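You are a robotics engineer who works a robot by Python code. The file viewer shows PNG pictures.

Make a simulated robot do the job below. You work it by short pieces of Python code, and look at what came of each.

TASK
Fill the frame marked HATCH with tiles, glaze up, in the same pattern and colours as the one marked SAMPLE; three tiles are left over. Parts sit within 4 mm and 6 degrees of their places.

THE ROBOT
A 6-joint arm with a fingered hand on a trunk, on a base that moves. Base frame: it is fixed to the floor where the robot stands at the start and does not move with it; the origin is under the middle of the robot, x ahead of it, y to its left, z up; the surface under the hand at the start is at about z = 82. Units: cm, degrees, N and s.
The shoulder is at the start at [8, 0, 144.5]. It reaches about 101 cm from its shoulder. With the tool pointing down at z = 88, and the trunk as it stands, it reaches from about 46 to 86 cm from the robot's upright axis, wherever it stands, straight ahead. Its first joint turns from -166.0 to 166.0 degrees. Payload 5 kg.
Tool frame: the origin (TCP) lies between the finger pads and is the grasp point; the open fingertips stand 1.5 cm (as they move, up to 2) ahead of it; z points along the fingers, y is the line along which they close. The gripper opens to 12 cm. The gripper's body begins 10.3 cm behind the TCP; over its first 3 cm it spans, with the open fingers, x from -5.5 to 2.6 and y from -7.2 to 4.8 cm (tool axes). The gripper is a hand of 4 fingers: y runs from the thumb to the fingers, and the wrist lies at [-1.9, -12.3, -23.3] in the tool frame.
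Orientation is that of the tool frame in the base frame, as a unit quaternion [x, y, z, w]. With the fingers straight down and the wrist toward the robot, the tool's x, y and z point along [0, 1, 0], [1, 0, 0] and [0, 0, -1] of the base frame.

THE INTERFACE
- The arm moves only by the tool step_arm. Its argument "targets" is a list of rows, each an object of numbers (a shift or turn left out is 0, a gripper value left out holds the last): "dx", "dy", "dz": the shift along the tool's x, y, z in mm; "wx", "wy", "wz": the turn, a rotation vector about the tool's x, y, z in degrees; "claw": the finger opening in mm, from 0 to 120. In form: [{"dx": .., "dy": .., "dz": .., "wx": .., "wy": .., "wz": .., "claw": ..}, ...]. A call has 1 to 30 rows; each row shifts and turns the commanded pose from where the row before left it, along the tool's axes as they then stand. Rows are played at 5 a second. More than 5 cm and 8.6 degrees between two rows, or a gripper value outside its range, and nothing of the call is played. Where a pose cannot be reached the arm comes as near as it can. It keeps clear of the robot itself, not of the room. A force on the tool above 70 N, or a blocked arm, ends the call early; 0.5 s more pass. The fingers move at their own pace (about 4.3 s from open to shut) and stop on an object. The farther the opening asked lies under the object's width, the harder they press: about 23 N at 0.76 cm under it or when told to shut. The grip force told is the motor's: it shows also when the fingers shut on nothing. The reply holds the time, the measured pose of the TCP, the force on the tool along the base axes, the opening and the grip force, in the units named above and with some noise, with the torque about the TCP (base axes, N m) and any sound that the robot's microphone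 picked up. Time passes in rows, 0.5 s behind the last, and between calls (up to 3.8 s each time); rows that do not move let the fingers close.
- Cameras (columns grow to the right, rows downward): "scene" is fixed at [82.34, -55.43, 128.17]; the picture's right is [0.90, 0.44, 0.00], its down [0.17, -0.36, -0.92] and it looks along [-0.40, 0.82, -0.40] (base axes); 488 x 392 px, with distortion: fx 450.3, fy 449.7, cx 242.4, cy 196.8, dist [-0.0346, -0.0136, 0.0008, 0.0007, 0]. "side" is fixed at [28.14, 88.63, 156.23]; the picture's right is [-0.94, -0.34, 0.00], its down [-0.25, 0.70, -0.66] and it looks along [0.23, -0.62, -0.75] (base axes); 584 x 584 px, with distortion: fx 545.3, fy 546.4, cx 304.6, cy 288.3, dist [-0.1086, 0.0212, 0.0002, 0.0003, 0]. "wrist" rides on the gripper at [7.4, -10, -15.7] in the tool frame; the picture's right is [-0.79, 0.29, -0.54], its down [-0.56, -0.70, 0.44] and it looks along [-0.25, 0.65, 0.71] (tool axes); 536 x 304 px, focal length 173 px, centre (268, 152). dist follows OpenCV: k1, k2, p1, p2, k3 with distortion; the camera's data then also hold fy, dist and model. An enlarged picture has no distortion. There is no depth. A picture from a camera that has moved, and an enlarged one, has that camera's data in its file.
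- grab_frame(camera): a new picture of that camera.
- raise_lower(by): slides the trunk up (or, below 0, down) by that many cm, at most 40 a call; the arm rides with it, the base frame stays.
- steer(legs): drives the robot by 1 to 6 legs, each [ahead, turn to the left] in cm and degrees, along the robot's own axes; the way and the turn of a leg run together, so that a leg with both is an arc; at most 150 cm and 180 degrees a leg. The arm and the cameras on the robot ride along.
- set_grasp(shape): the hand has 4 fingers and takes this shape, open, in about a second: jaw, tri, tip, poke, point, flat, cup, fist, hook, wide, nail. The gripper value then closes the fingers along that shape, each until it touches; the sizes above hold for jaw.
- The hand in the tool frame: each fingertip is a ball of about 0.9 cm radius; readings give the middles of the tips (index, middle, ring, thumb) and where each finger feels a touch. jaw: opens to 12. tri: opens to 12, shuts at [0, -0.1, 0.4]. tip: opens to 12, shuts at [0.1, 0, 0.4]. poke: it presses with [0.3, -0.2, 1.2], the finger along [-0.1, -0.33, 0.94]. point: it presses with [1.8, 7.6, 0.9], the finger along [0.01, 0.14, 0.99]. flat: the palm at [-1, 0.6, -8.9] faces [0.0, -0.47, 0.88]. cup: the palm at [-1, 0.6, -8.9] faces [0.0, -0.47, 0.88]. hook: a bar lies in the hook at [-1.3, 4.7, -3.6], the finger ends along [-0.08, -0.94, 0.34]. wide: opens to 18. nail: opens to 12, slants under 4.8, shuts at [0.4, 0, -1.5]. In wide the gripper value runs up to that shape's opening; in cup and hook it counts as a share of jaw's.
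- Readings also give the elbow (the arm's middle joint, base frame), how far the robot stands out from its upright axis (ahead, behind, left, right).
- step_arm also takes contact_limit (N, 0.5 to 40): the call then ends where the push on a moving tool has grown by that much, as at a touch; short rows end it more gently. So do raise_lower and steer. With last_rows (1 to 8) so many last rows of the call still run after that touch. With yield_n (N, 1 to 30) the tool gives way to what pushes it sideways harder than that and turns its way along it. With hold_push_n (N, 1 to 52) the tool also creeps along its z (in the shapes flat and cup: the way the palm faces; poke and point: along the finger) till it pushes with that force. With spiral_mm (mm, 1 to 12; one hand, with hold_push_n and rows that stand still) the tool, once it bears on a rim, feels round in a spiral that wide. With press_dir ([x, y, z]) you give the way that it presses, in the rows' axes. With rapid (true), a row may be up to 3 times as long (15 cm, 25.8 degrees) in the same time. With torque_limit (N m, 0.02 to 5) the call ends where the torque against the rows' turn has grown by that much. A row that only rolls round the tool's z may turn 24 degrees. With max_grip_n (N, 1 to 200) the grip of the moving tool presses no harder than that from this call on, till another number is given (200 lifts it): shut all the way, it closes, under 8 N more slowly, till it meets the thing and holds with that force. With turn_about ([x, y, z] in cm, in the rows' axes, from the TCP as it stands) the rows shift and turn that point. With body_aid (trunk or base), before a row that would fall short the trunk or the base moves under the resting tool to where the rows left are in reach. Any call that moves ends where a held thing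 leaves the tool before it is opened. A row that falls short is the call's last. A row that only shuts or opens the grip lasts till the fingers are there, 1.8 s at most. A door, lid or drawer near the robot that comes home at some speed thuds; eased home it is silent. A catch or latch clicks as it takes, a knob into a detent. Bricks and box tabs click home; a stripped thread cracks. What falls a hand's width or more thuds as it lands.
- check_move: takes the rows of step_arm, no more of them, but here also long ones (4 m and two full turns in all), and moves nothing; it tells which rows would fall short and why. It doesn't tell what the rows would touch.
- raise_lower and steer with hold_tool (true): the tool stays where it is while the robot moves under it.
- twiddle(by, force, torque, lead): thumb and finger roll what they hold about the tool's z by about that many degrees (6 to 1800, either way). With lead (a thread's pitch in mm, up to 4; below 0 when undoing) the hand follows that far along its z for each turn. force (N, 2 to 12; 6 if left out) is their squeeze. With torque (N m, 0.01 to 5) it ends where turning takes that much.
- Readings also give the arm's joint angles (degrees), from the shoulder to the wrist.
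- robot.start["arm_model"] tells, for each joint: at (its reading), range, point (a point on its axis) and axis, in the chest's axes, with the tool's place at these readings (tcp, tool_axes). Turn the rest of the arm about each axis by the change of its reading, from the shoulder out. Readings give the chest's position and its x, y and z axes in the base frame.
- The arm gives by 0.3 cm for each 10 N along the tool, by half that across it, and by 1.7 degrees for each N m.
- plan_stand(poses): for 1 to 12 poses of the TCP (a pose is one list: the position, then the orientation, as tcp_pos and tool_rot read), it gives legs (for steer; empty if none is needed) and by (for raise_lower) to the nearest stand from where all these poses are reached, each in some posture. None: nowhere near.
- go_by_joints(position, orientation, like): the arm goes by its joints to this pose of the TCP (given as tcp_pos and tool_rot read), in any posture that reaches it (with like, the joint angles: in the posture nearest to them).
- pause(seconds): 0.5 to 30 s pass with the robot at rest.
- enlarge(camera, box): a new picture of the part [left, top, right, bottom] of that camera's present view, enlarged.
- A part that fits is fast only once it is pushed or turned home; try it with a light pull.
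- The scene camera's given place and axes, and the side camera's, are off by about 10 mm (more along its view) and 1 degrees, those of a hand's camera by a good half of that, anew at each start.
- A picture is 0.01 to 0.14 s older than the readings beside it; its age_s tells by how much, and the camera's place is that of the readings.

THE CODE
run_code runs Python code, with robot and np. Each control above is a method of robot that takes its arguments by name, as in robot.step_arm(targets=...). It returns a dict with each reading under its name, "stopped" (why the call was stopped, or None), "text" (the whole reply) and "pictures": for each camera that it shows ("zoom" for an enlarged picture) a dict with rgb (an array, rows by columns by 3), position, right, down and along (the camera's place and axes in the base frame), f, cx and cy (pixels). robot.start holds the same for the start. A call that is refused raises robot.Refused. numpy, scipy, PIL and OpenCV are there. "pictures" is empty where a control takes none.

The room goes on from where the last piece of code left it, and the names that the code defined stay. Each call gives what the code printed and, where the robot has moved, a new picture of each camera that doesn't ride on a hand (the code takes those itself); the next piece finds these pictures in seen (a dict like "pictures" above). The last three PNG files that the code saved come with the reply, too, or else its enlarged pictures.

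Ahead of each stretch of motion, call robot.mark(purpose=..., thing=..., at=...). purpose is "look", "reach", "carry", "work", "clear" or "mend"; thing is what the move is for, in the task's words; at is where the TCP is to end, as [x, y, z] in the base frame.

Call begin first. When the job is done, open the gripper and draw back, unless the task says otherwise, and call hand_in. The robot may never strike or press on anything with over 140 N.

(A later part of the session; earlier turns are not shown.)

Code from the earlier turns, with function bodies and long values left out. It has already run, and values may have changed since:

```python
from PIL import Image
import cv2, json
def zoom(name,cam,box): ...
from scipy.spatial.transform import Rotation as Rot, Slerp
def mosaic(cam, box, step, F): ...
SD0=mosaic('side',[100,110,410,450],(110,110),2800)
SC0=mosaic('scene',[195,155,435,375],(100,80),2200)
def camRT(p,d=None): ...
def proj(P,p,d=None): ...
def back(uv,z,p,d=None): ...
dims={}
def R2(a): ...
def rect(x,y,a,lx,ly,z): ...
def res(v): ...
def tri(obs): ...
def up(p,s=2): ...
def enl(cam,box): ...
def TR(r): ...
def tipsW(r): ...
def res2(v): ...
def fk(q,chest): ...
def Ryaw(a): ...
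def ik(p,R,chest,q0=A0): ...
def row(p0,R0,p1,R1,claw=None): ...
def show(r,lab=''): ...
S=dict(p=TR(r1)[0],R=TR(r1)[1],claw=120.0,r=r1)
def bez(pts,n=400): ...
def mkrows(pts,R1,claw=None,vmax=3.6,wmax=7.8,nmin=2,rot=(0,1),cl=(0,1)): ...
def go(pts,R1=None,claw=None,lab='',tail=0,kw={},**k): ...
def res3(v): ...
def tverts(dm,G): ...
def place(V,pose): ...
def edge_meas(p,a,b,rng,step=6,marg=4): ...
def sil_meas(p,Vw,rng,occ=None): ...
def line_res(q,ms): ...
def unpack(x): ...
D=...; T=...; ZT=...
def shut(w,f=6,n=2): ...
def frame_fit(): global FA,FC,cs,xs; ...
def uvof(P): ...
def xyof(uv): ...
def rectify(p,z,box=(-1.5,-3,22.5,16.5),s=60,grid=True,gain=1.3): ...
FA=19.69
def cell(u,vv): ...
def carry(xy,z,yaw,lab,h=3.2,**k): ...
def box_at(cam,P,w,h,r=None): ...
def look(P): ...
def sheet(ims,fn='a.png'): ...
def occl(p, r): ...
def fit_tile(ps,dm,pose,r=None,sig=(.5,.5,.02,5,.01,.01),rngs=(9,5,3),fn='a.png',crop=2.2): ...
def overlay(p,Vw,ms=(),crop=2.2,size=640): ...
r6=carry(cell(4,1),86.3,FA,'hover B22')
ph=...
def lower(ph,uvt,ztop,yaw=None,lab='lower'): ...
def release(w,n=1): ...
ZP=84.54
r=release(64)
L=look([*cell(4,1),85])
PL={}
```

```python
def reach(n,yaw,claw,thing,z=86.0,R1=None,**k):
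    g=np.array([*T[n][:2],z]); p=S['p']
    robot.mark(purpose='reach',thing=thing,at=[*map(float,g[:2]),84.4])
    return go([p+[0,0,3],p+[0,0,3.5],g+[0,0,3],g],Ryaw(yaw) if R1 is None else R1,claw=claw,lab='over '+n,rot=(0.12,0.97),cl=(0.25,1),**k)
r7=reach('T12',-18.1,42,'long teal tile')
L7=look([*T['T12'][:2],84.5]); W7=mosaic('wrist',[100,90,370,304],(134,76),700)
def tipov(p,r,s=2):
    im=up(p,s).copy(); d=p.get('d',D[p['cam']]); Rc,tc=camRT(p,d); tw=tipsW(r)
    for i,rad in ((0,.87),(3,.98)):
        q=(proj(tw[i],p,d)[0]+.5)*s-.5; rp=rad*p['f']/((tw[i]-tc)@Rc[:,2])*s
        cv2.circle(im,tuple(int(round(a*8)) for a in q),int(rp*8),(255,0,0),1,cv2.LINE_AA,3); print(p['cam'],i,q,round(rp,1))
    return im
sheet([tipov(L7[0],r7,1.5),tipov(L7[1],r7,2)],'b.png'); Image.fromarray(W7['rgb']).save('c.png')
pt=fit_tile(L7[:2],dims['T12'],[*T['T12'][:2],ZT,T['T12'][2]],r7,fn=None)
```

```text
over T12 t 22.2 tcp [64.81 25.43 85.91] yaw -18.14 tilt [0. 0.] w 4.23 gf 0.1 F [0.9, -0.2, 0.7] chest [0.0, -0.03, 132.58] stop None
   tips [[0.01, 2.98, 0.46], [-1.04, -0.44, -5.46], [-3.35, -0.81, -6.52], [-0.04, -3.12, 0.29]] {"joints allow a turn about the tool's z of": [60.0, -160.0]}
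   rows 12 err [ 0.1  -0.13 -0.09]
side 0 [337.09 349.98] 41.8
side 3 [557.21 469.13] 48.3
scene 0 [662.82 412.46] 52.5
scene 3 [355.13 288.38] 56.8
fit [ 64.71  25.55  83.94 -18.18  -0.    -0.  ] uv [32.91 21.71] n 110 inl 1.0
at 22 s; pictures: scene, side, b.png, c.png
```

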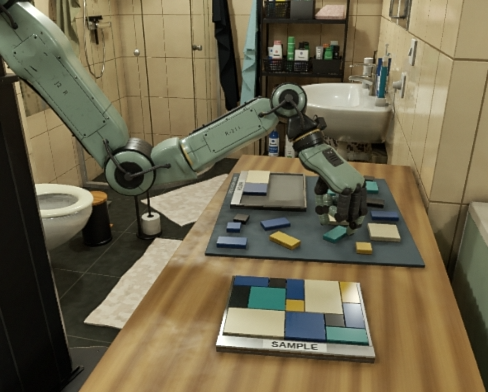

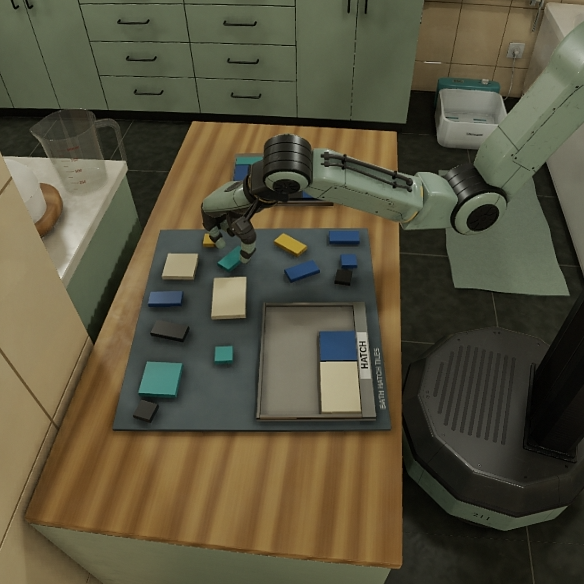

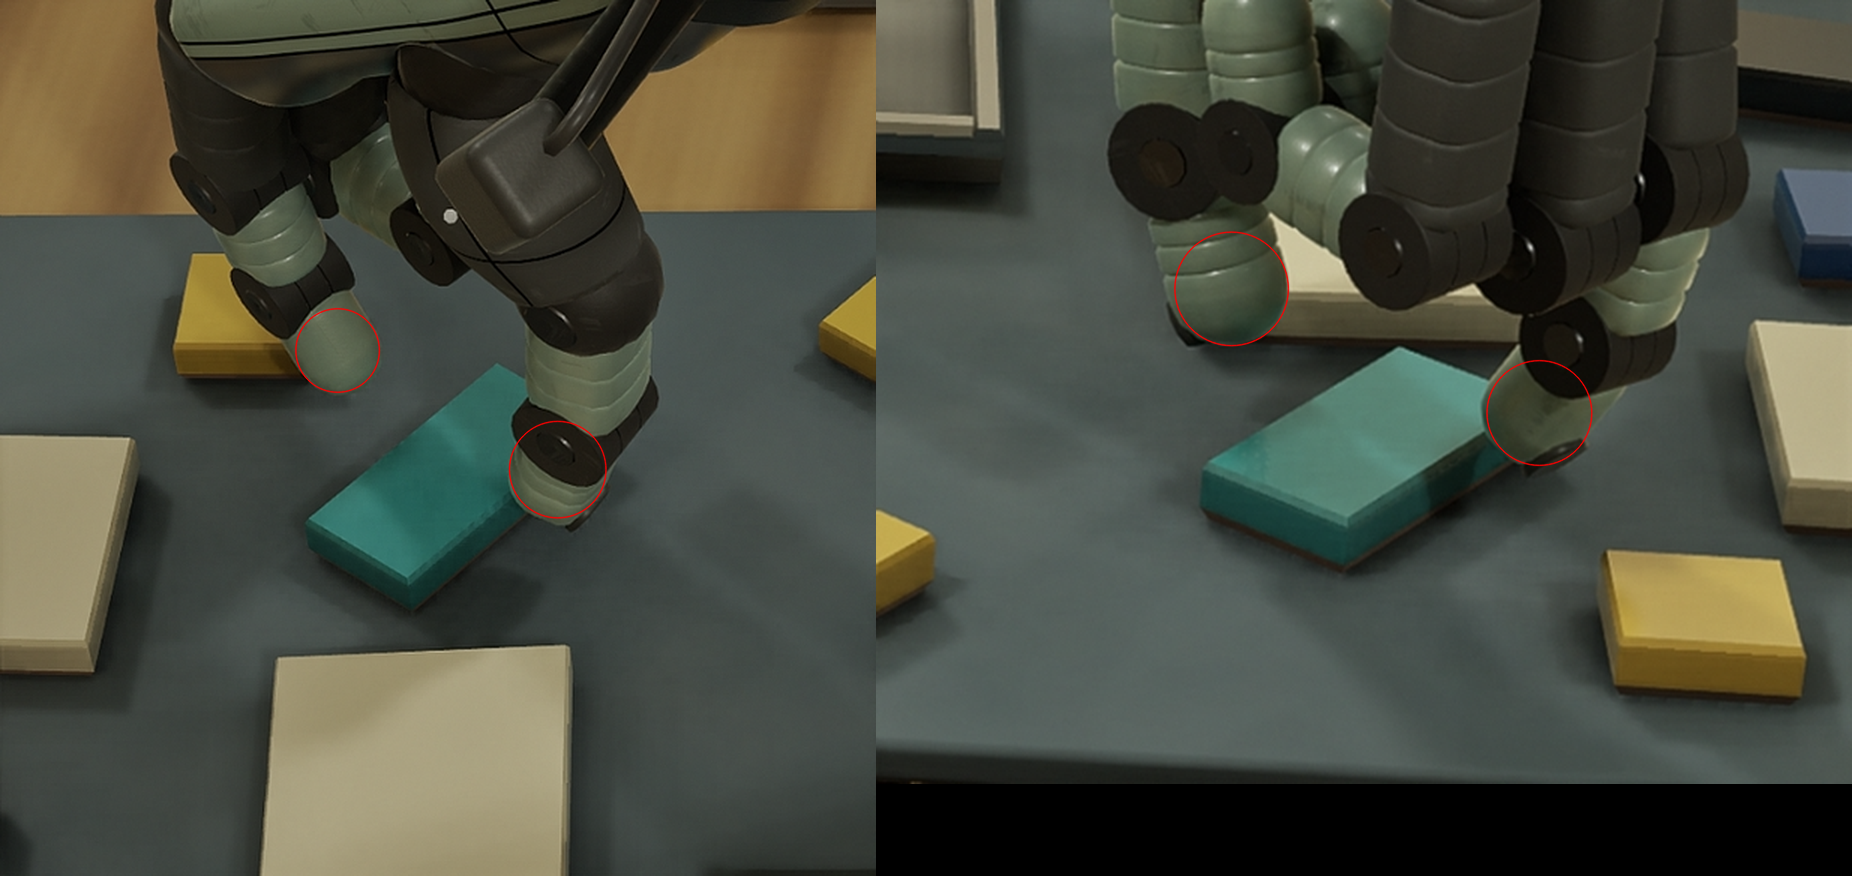

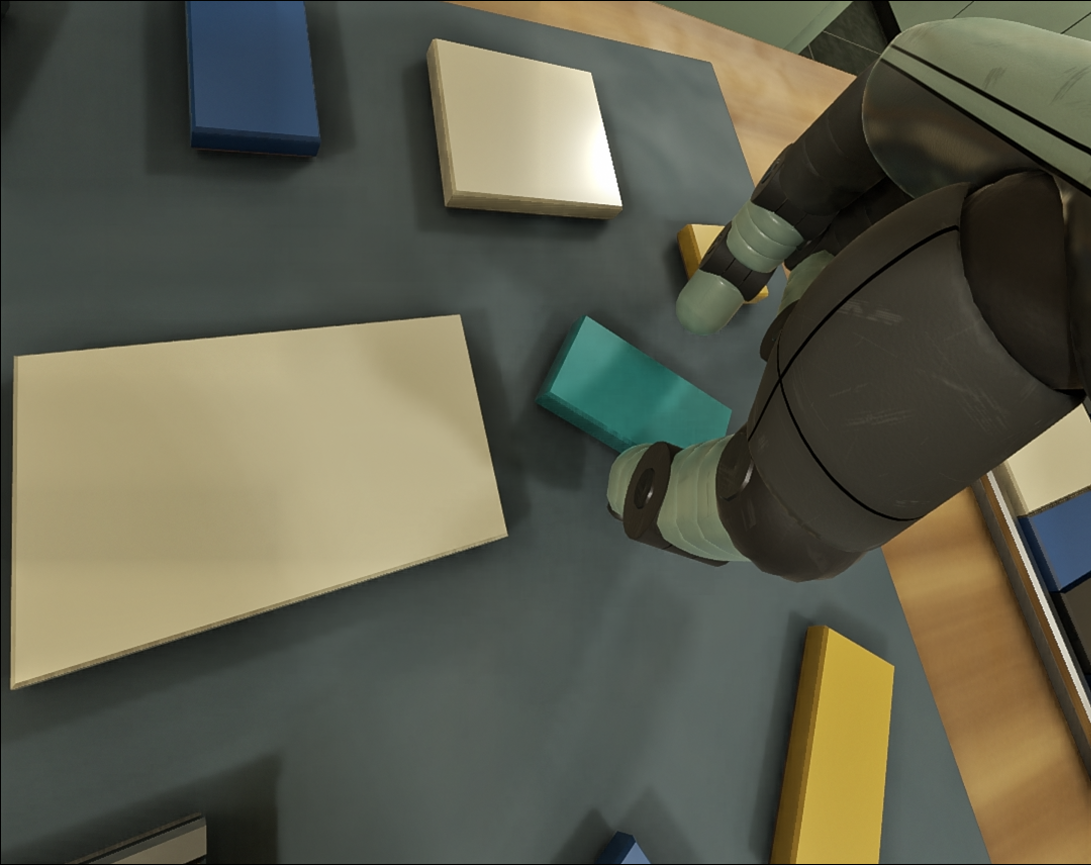

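```python
def sync(k=0.5):
    t,R=TR(S['r']); S['p']=S['p']+k*(t-S['p']); S['R']=S['R']@Rot.from_rotvec(0.6*k*Rot.from_matrix(S['R'].T@R).as_rotvec()).as_matrix()
sync(0.85)
def pick(n,w,z=84.42,f=8):
    g=np.array([*T[n][:2],z])
    r=go([g+[0,0,.8],g],lab='down',vmax=0.7,kw=dict(contact_limit=4))
    if r['stopped']: return None
    r=shut(max(w-19,0),f); return r
def hover(n,dm,u,vv,thing,z=86.3,**k):
    robot.mark(purpose='carry',thing=thing,at=[*map(float,cell(u,vv)),85.8])
    r=carry(cell(u,vv),z,FA,'hover '+n,**k)
    if r['stopped']: return None
    sync(); global L
    L=look([*cell(u,vv),85.5]); Image.fromarray(up(L[2],1.4)).save('c.png')
    return fit_tile(L[:2],dm,[*cell(u,vv),z-.52,FA],r,sig=(.5,.5,.2,5,3,3))
r=pick('T12',29)
ok=lambda r: r and r['gripper_force']>6 and r.get('touch') and r['touch'][0] and r['touch'][3]
if ok(r): ph=hover('T12',(1,2),6,.5,'long teal tile')
```

```text
down t 23.4 tcp [64.69 25.76 84.37] yaw -18.14 tilt [ 0.07 -0.09] w 4.23 gf 0.1 F [-0.5, 0.0, 0.6] chest [0.0, -0.05, 132.58] stop None
   tips [[0.01, 2.98, 0.46], [-1.04, -0.44, -5.46], [-3.35, -0.81, -6.52], [-0.04, -3.12, 0.29]] {"joints allow a turn about the tool's z of": [70.0, -160.0]}
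   rows 4 err [-0.02  0.2  -0.05]
shut t 25.1 tcp [64.68 25.77 84.39] yaw -18.14 tilt [0. 0.] w 2.51 gf 7.4 F [0.5, -0.9, 1.1] chest [0.0, -0.06, 132.58] stop None
   tips [[0.16, 1.91, 0.48], [-1.11, -0.43, -6.67], [-3.26, -0.72, -7.43], [-0.04, -2.33, 0.3]] {'mean force': [-0.05, -0.18, 0.86], 'touch': [[0.01, 1.35, 0.57], None, None, [0.07, -1.64, 0.65]], "joints allow a turn about the tool's z of": [70.0, -160.0]}
hover T12 t 28.3 tcp [40.66 32.78 86.17] yaw 19.79 tilt [0.23 0.12] w 2.51 gf 8.4 F [-0.8, 0.4, -0.5] chest [0.02, -0.03, 132.58] stop None
   tips [[0.16, 1.91, 0.48], [-1.16, -0.34, -6.98], [-3.3, -0.48, -7.7], [-0.04, -2.33, 0.3]] {'touch': [[0.1, 1.36, 0.67], None, None, [0.01, -1.64, 0.68]], "joints allow a turn about the tool's z of": [40.0, -100.0]}
   rows 14 err [ 0.   -0.01 -0.13]
fit [40.43 32.73 85.74 20.75  0.18 -1.86] uv [17.98  1.27] n 92 inl 0.78
at 28 s; pictures: scene, side, c.png, a.png
```

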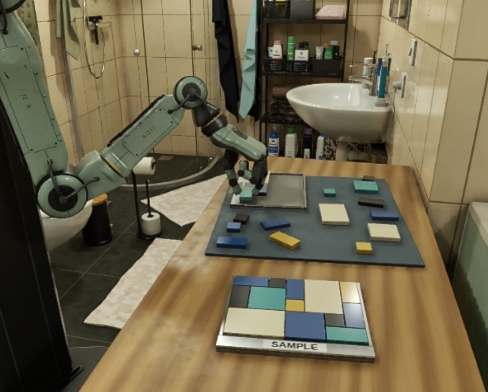

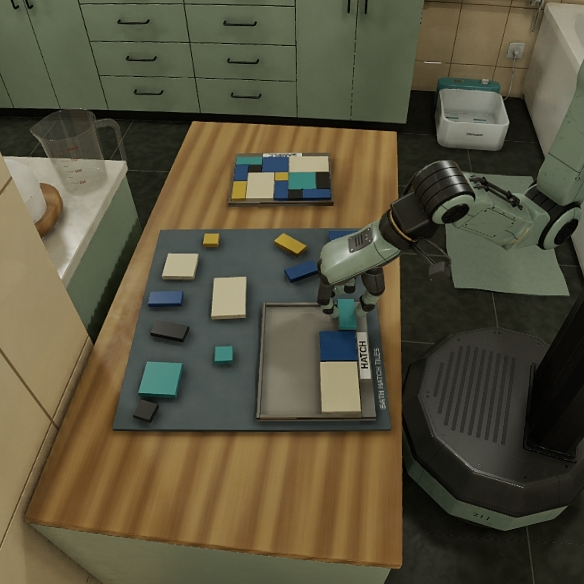

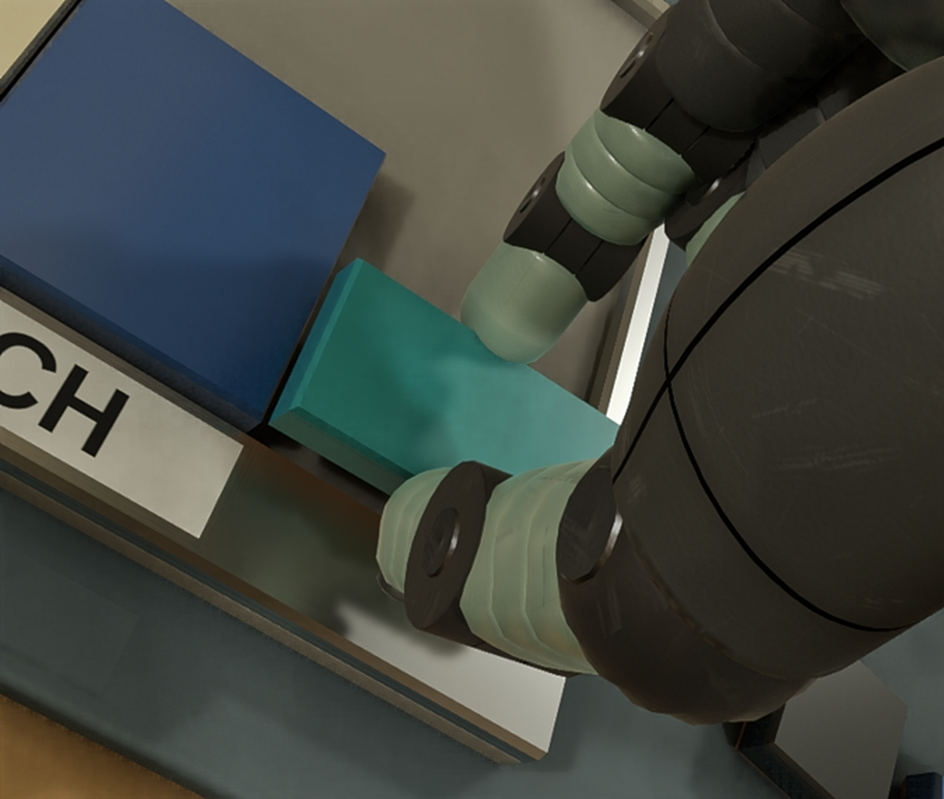

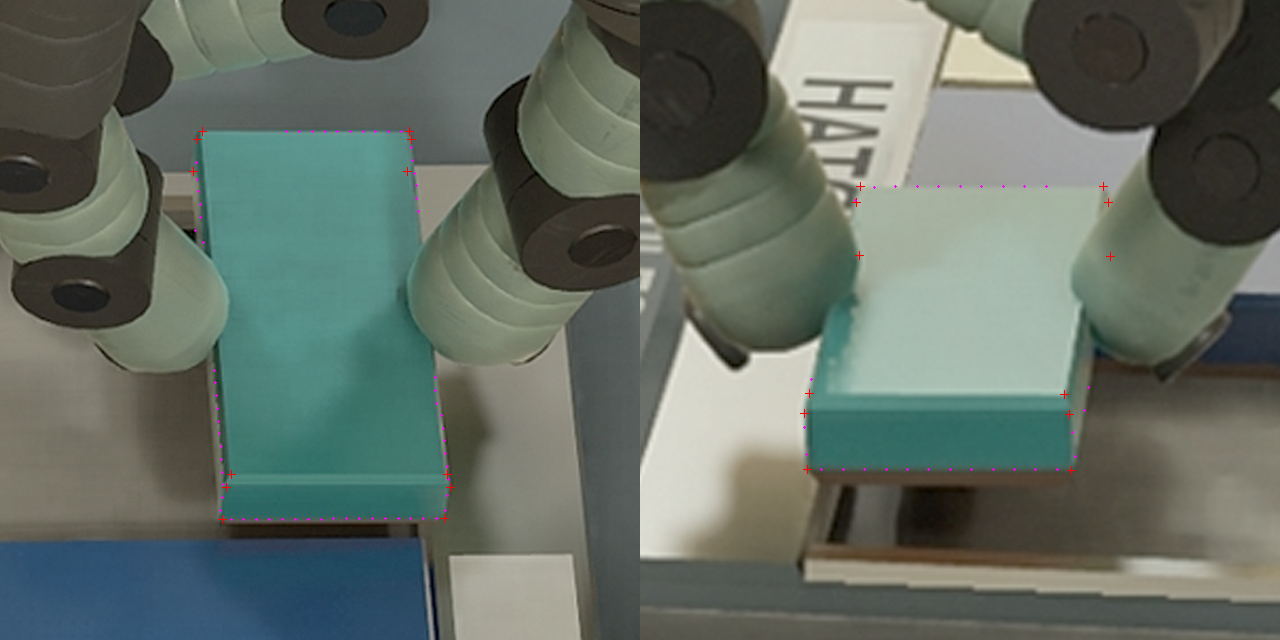

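```python
def poseR(p): return (Rot.from_euler('z',p[3],degrees=True)*Rot.from_rotvec([p[4],p[5],0],degrees=True)).as_matrix()
def lower(ph,dm,uvt,ztop,tilt=0.5,yaw=None,lab='lower',kx=0.6):
    tg=np.r_[xyof(uvt)[0],ztop,FA if yaw is None else yaw,ph[4]*(1-kx),tilt]
    Q=poseR(tg)@poseR(ph).T; g=tg[:3]+Q@(S['p']-ph[:3]); d=g-S['p']
    print('corr',d,Rot.from_matrix(Q).as_rotvec(degrees=True))
    r=go([S['p']+d*[1,1,.3],g],Q@S['R'],lab=lab,vmax=0.3,kw=dict(contact_limit=4))
    return meas(dm,tg)
def meas(dm,tg,rngs=(7,4,3),sig=(.5,.5,.2,5,3,3)):
    global L
    L=look(tg[:3]); Image.fromarray(up(L[2],1.4)).save('c.png')
    return fit_tile(L[:2],dm,tg,S['r'],sig=sig,rngs=rngs)
ph2=lower(ph,(1,2),[18.03,1.53],85.13)
```

```text
corr [ 0.28  0.04 -0.62] [-0.92  2.17 -1.06]
lower t 29.5 tcp [41.05 32.86 85.58] yaw 18.80 tilt [-2.   -0.82] w 2.51 gf 8.2 F [0.4, 0.5, -0.9] chest [0.02, -0.04, 132.58] stop None
   tips [[0.16, 1.91, 0.48], [-1.16, -0.34, -6.98], [-3.3, -0.48, -7.7], [-0.04, -2.33, 0.3]] {'touch': [[0.07, 1.31, 0.57], None, None, [-0.02, -1.65, 0.58]], "joints allow a turn about the tool's z of": [40.0, -100.0]}
   rows 4 err [ 0.11  0.03 -0.03]
fit [40.7  32.69 85.14 19.42  0.24 -0.06] uv [18.1   1.51] n 94 inl 0.88
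at 29 s; pictures: scene, side, c.png, a.png
```

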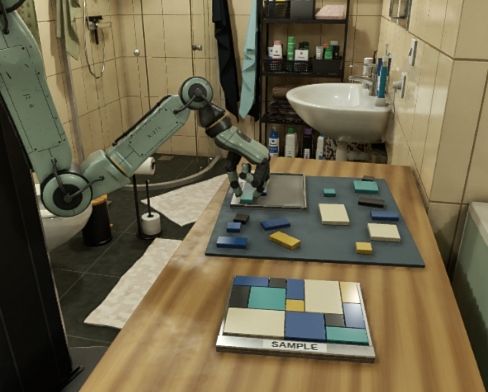

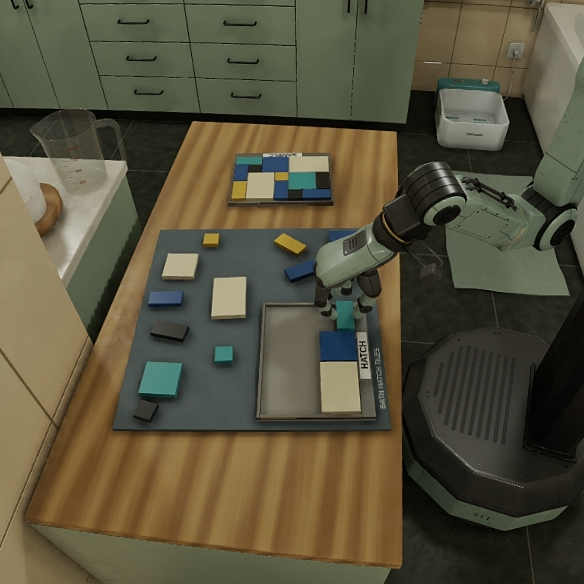

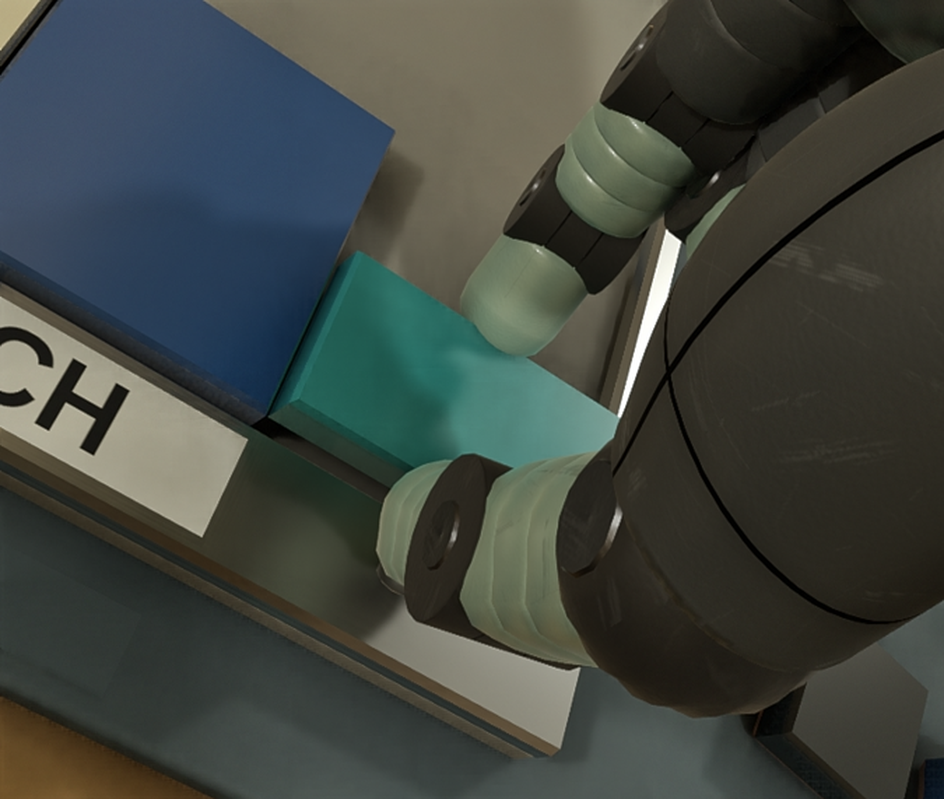

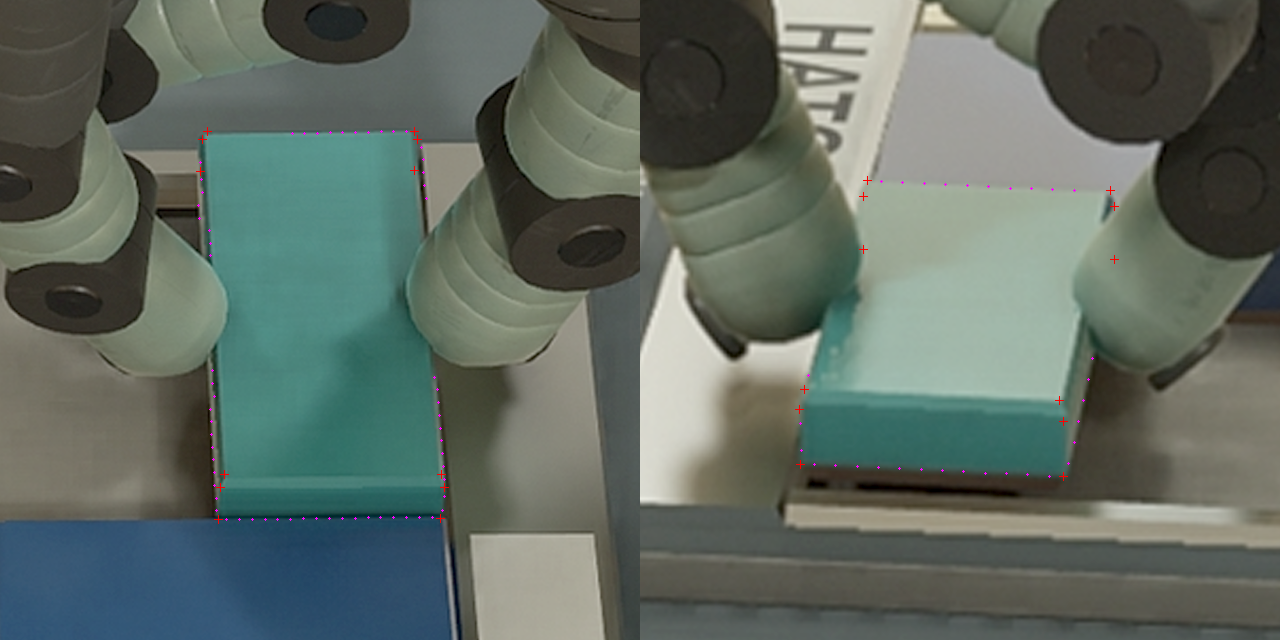

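```python
robot.mark(purpose='clear',thing='long teal tile',at=S['p'].tolist())
r=release(35)
PL['T12']=meas((1,2),[*cell(6,.5),ZP,FA,0,0],rngs=(4,3))
```

```text
open t 31.0 tcp [41.03 32.86 85.6 ] yaw 18.80 tilt [-2.   -0.82] w 3.72 gf 0.1 F [-0.3, 0.1, 0.8] chest [0.0, -0.05, 132.58] stop None
   tips [[0.0, 2.68, 0.51], [-1.09, -0.43, -5.72], [-3.31, -0.84, -6.45], [-0.03, -2.79, 0.31]] {'mean force': [-0.18, -0.16, -0.33], "joints allow a turn about the tool's z of": [40.0, -100.0]}
fit [40.62 32.8  84.54 18.12 -0.98  0.51] uv [17.98  1.47] n 100 inl 0.78
at 31 s; pictures: scene, side, c.png, a.png
```

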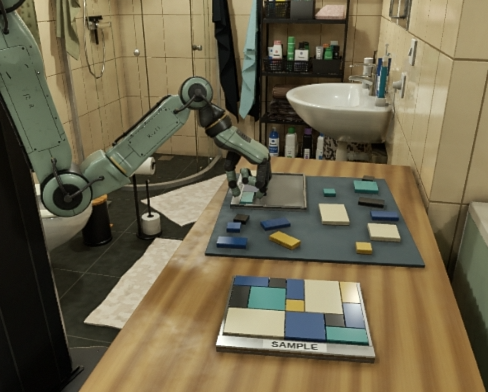

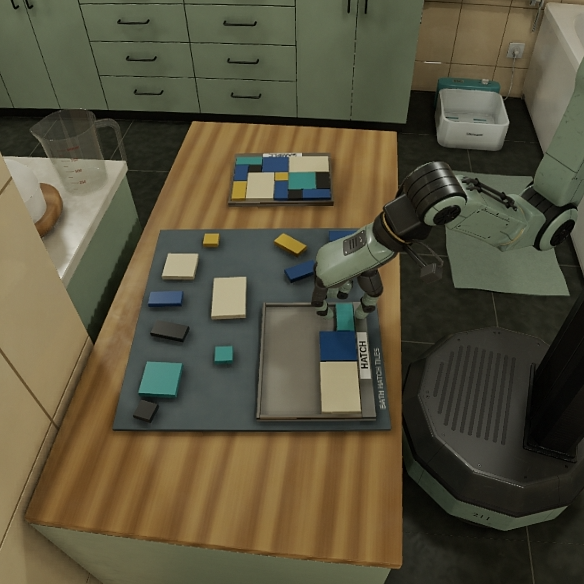

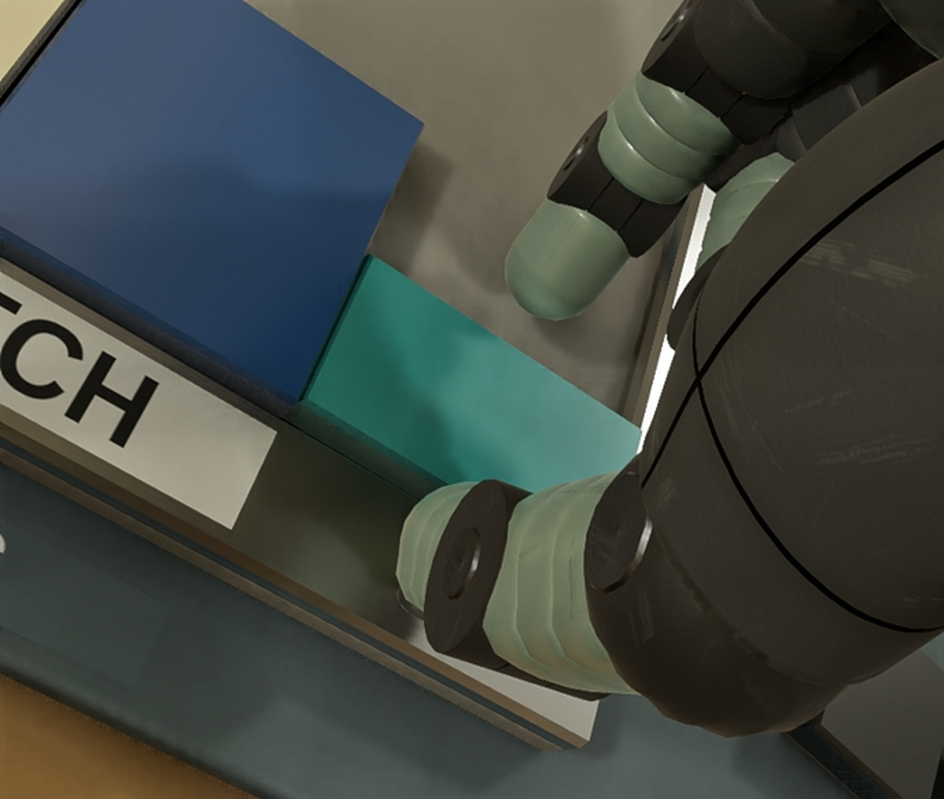

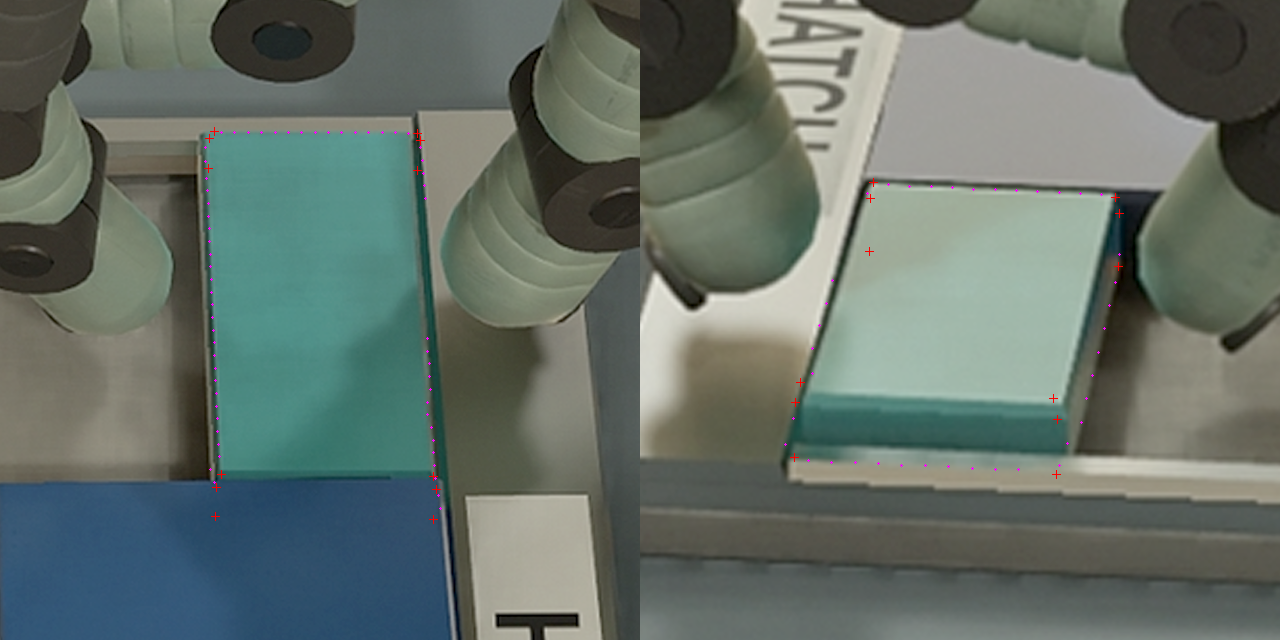

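```python
sync()
r=reach('K11a',9.3,40,'small black tile'); sync()
Lp=look([*T['K11a'][:2],84.5]); sheet([tipov(Lp[0],r,1.2),tipov(Lp[1],r,1.6)],'b.png')
r=pick('K11a',29)
if ok(r): ph=hover('K11a',(1,1),5.5,1.5,'small black tile',z=86.6)
```

```text
over K11a t 32.7 tcp [43.7  23.12 86.  ] yaw 9.41 tilt [-0.17  0.15] w 4.03 gf 0.0 F [-0.4, -0.1, -1.0] chest [0.0, -0.04, 132.58] stop None
   tips [[0.07, 2.87, 0.53], [-1.11, -0.42, -5.62], [-3.31, -0.84, -6.45], [-0.03, -3.01, 0.27]] {"joints allow a turn about the tool's z of": [40.0, -90.0]}
   rows 6 err [-0.05 -0.17  0.  ]
side 0 [244.88 311.28] 35.0
side 3 [482.25 330.06] 39.8
scene 0 [522.1  298.29] 38.8
scene 3 [271.37 257.47] 43.2
down t 33.9 tcp [43.83 23.43 84.55] yaw 9.33 tilt [0.07 0.09] w 4.03 gf 0.2 F [0.2, 0.1, 0.0] chest [0.0, -0.05, 132.58] stop None
   tips [[0.07, 2.87, 0.53], [-1.11, -0.42, -5.62], [-3.31, -0.84, -6.45], [-0.03, -3.01, 0.27]] {"joints allow a turn about the tool's z of": [40.0, -90.0]}
   rows 4 err [0.08 0.14 0.13]
shut t 35.6 tcp [43.82 23.42 84.59] yaw 9.33 tilt [0.07 0.09] w 2.48 gf 7.9 F [0.0, 0.2, 1.3] chest [0.0, -0.06, 132.58] stop None
   tips [[0.08, 1.8, 0.37], [-1.08, -0.42, -6.74], [-3.26, -0.7, -7.52], [0.01, -2.3, 0.39]] {'mean force': [0.02, 0.1, 0.57], 'touch': [[0.19, 1.23, 0.61], None, None, [0.0, -1.57, 0.61]], "joints allow a turn about the tool's z of": [40.0, -90.0]}
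hover K11a t 37.7 tcp [42.87 35.19 86.55] yaw 19.47 tilt [-0.13 -0.19] w 2.48 gf 8.6 F [-0.3, 0.3, 0.0] chest [0.0, -0.05, 132.58] stop None
   tips [[0.08, 1.8, 0.37], [-1.11, -0.36, -6.93], [-3.25, -0.54, -7.76], [0.01, -2.3, 0.39]] {'touch': [[0.14, 1.31, 0.59], None, None, [0.02, -1.49, 0.55]], "joints allow a turn about the tool's z of": [50.0, -100.0]}
   rows 8 err [-0.11 -0.02 -0.05]
fit [42.67 35.16 86.02 18.76  0.21 -0.56] uv [16.45  4.19] n 61 inl 0.9
at 38 s; pictures: scene, side, b.png, c.png, a.png
```

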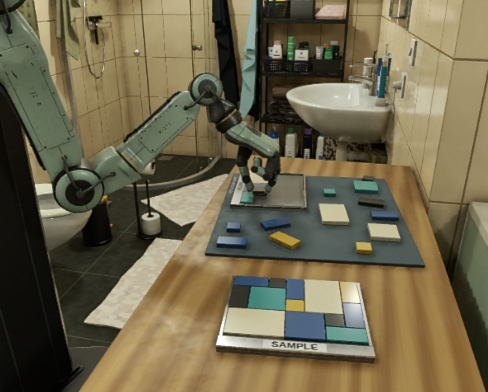

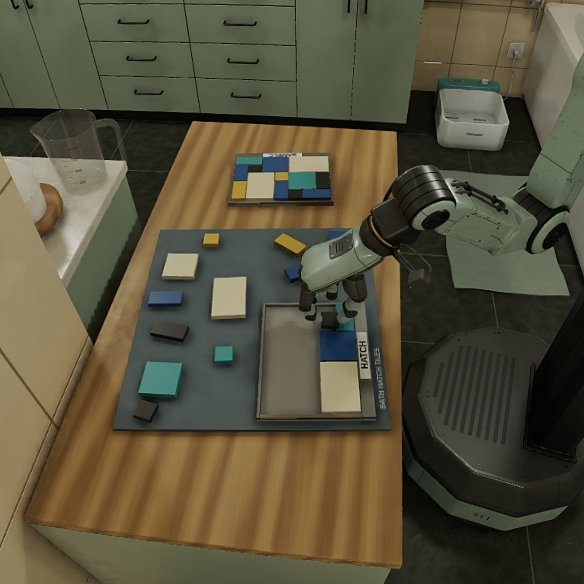

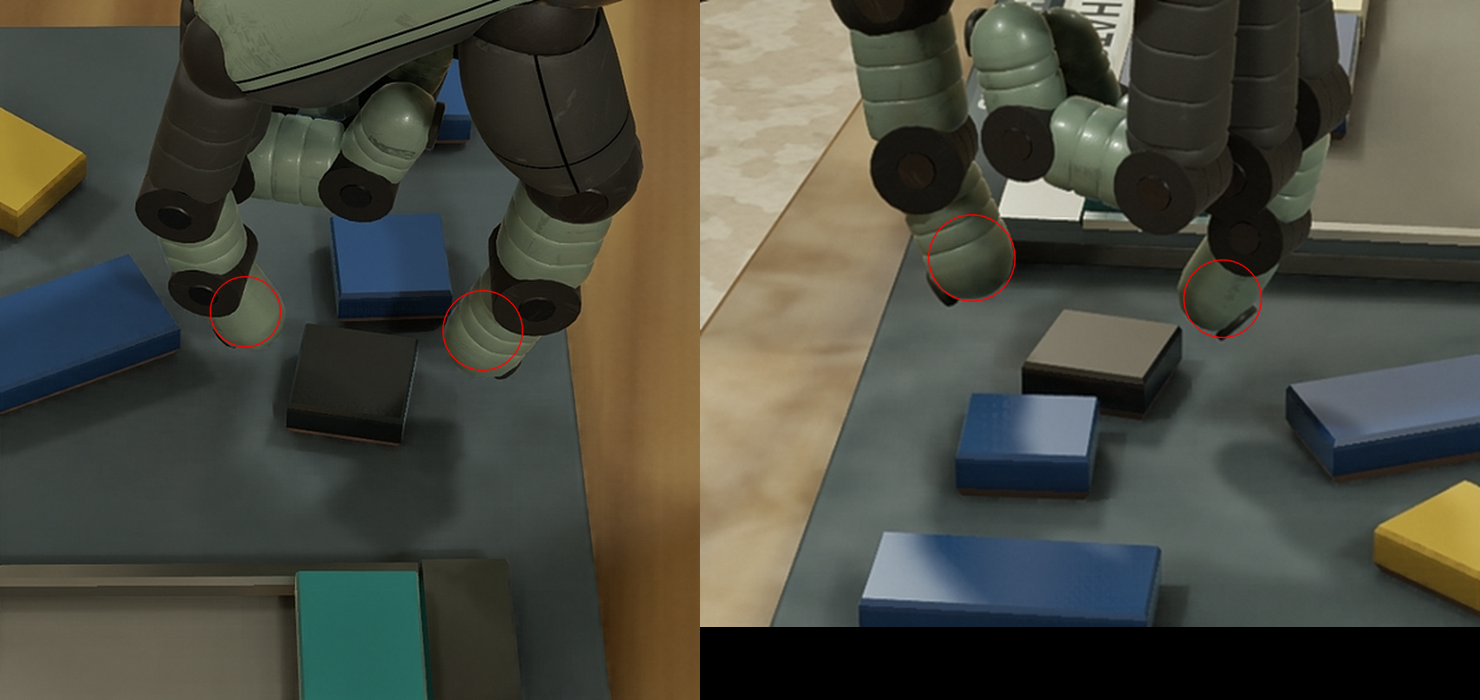

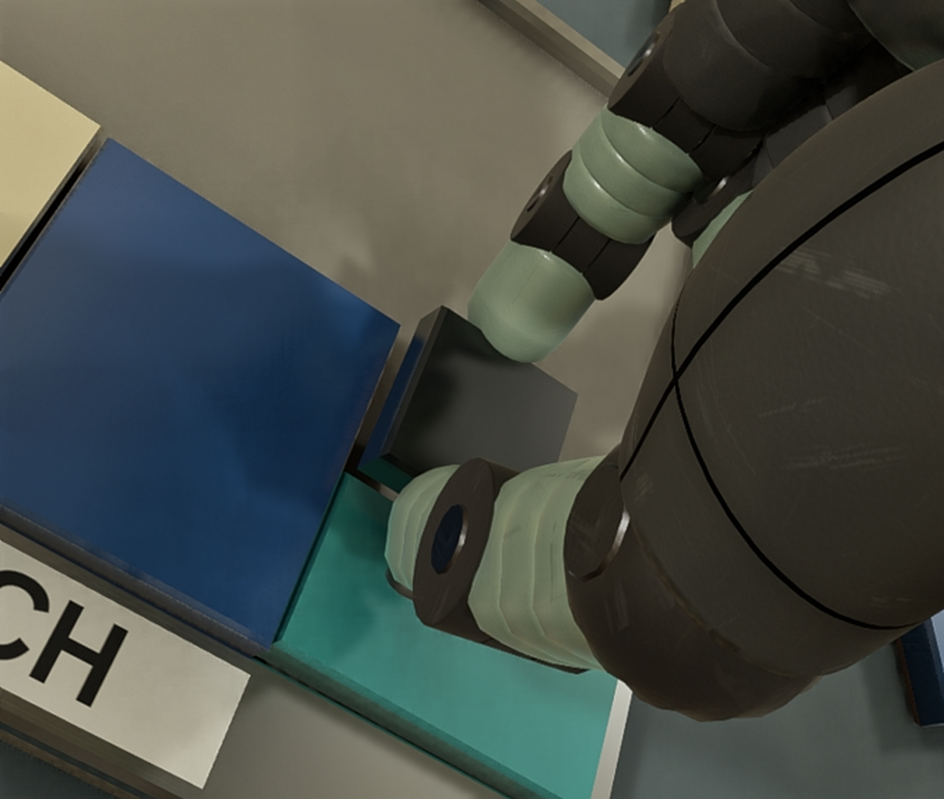

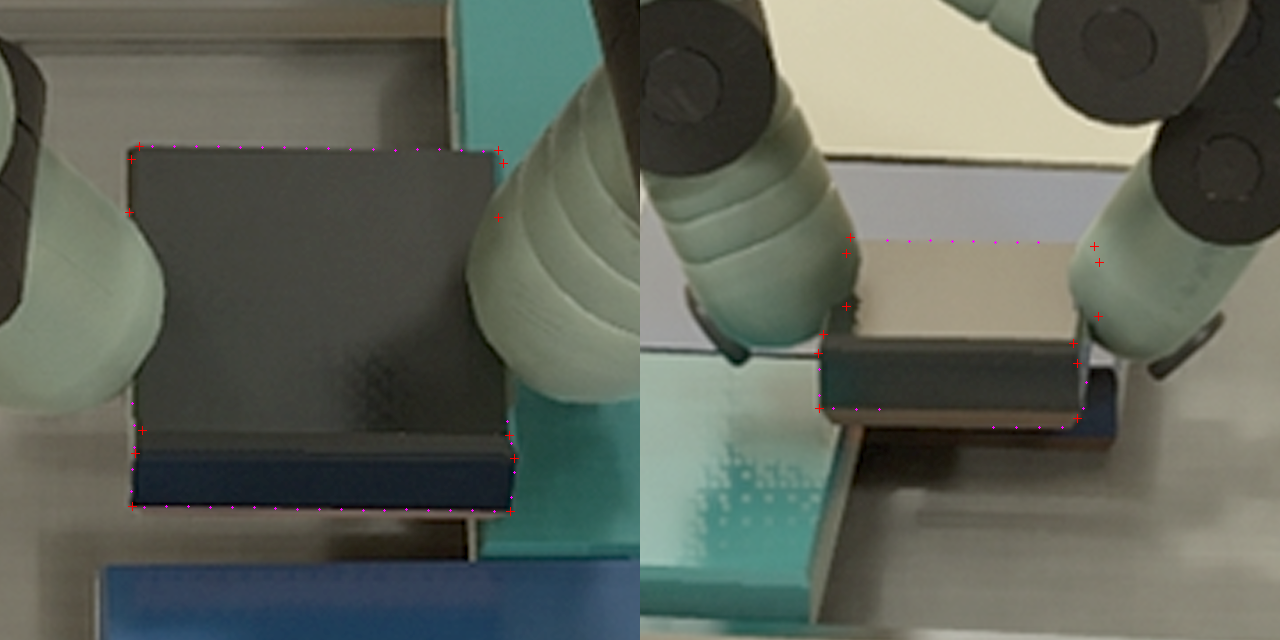

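```python
ph2=lower(ph,(1,1),[16.55,4.53],85.58,tilt=1.5)
```

```text
corr [ 0.37  0.03 -0.45] [-0.8   1.91  0.93]
lower t 38.6 tcp [43.37 35.33 86.22] yaw 20.36 tilt [-1.86 -0.66] w 2.48 gf 8.1 F [0.9, -0.7, -0.3] chest [-0.01, -0.03, 132.58] stop None
   tips [[0.08, 1.8, 0.37], [-1.11, -0.36, -6.93], [-3.25, -0.54, -7.76], [0.01, -2.3, 0.39]] {'touch': [[0.08, 1.34, 0.59], None, None, [0.03, -1.49, 0.62]], "joints allow a turn about the tool's z of": [40.0, -100.0]}
   rows 3 err [0.07 0.1  0.09]
fit [43.06 35.26 85.65 20.35  0.25  0.02] uv [16.48  4.59] n 63 inl 0.95
at 39 s; pictures: scene, side, c.png, a.png
```

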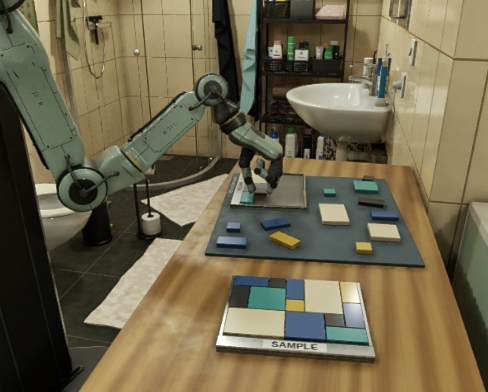

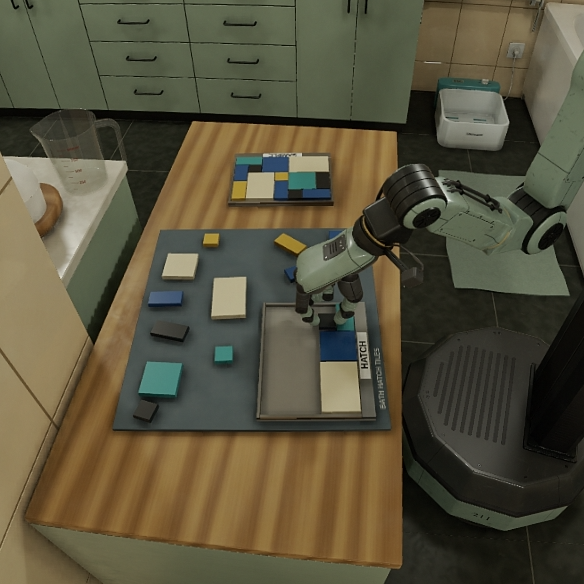

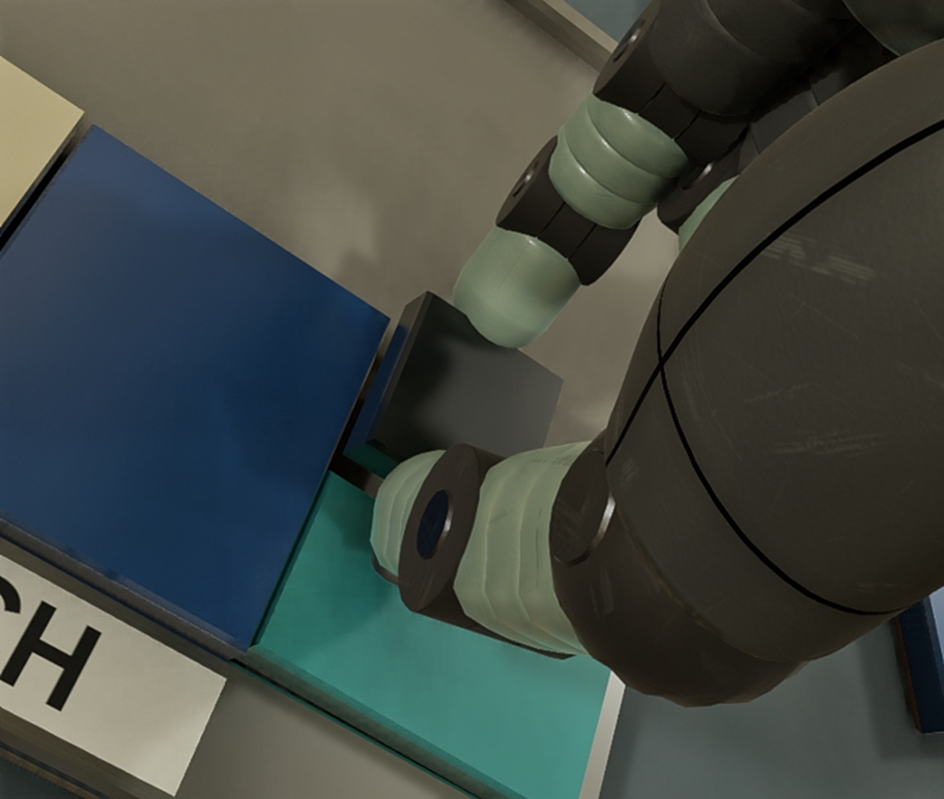

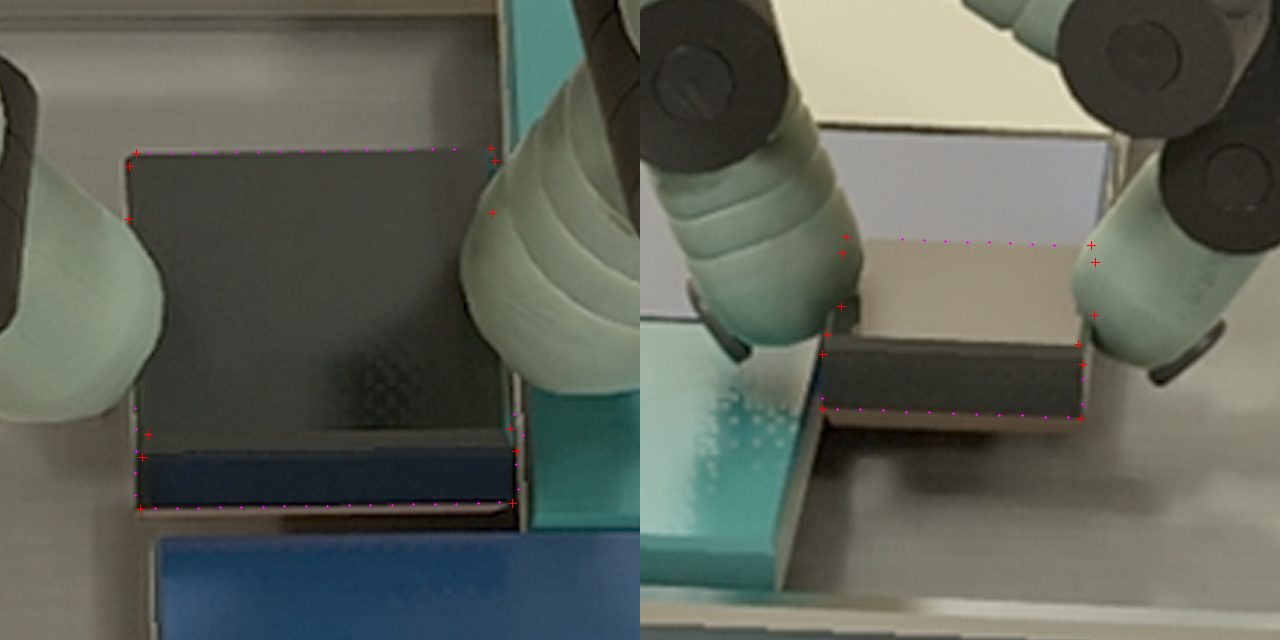

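```python
def letgo(w,thing,du=0,dv=0,dz=0):
    rows=[]
    if du or dv or dz:
        g=S['p']+np.r_[R2(FA)@[dv,-du],dz]; r=robot.step_arm(targets=[row(S['p'],S['R'],g,S['R'])]); S['p']=g; S['r']=r
    robot.mark(purpose='clear',thing=thing,at=S['p'].tolist())
    return release(w)
def check(fn='a.png',box=(-1.5,-1.5,22.5,16.5)):
    global CK
    CK=[mosaic('side',[250,292,385,427],(96,96),3200),mosaic('scene',[222,160,315,218],(80,64),2700)]
    Image.fromarray(rectify(CK[0],84.51,box,s=55)).save(fn); Image.fromarray(up(CK[1],2.2)).save('b.png')
    P=S['p']-[0,0,1.5]; Image.fromarray(up(mosaic('wrist',box_at('wrist',P,130,110),(90,51),900),1.4)).save('c.png')
r=letgo(35,'small black tile',0.05,-0.04,-0.08); check()
```

```text
open t 40.7 tcp [43.2  35.27 85.97] yaw 20.87 tilt [-1.95 -0.61] w 3.61 gf 0.1 F [-0.4, 0.6, 0.0] chest [0.0, -0.05, 132.58] stop None
   tips [[0.05, 2.71, 0.57], [-1.21, -0.47, -5.75], [-3.27, -0.74, -6.59], [-0.01, -2.79, 0.36]] {'mean force': [-0.08, -0.12, -0.09], "joints allow a turn about the tool's z of": [40.0, -100.0]}
at 41 s; pictures: scene, side, a.png, b.png, c.png
```

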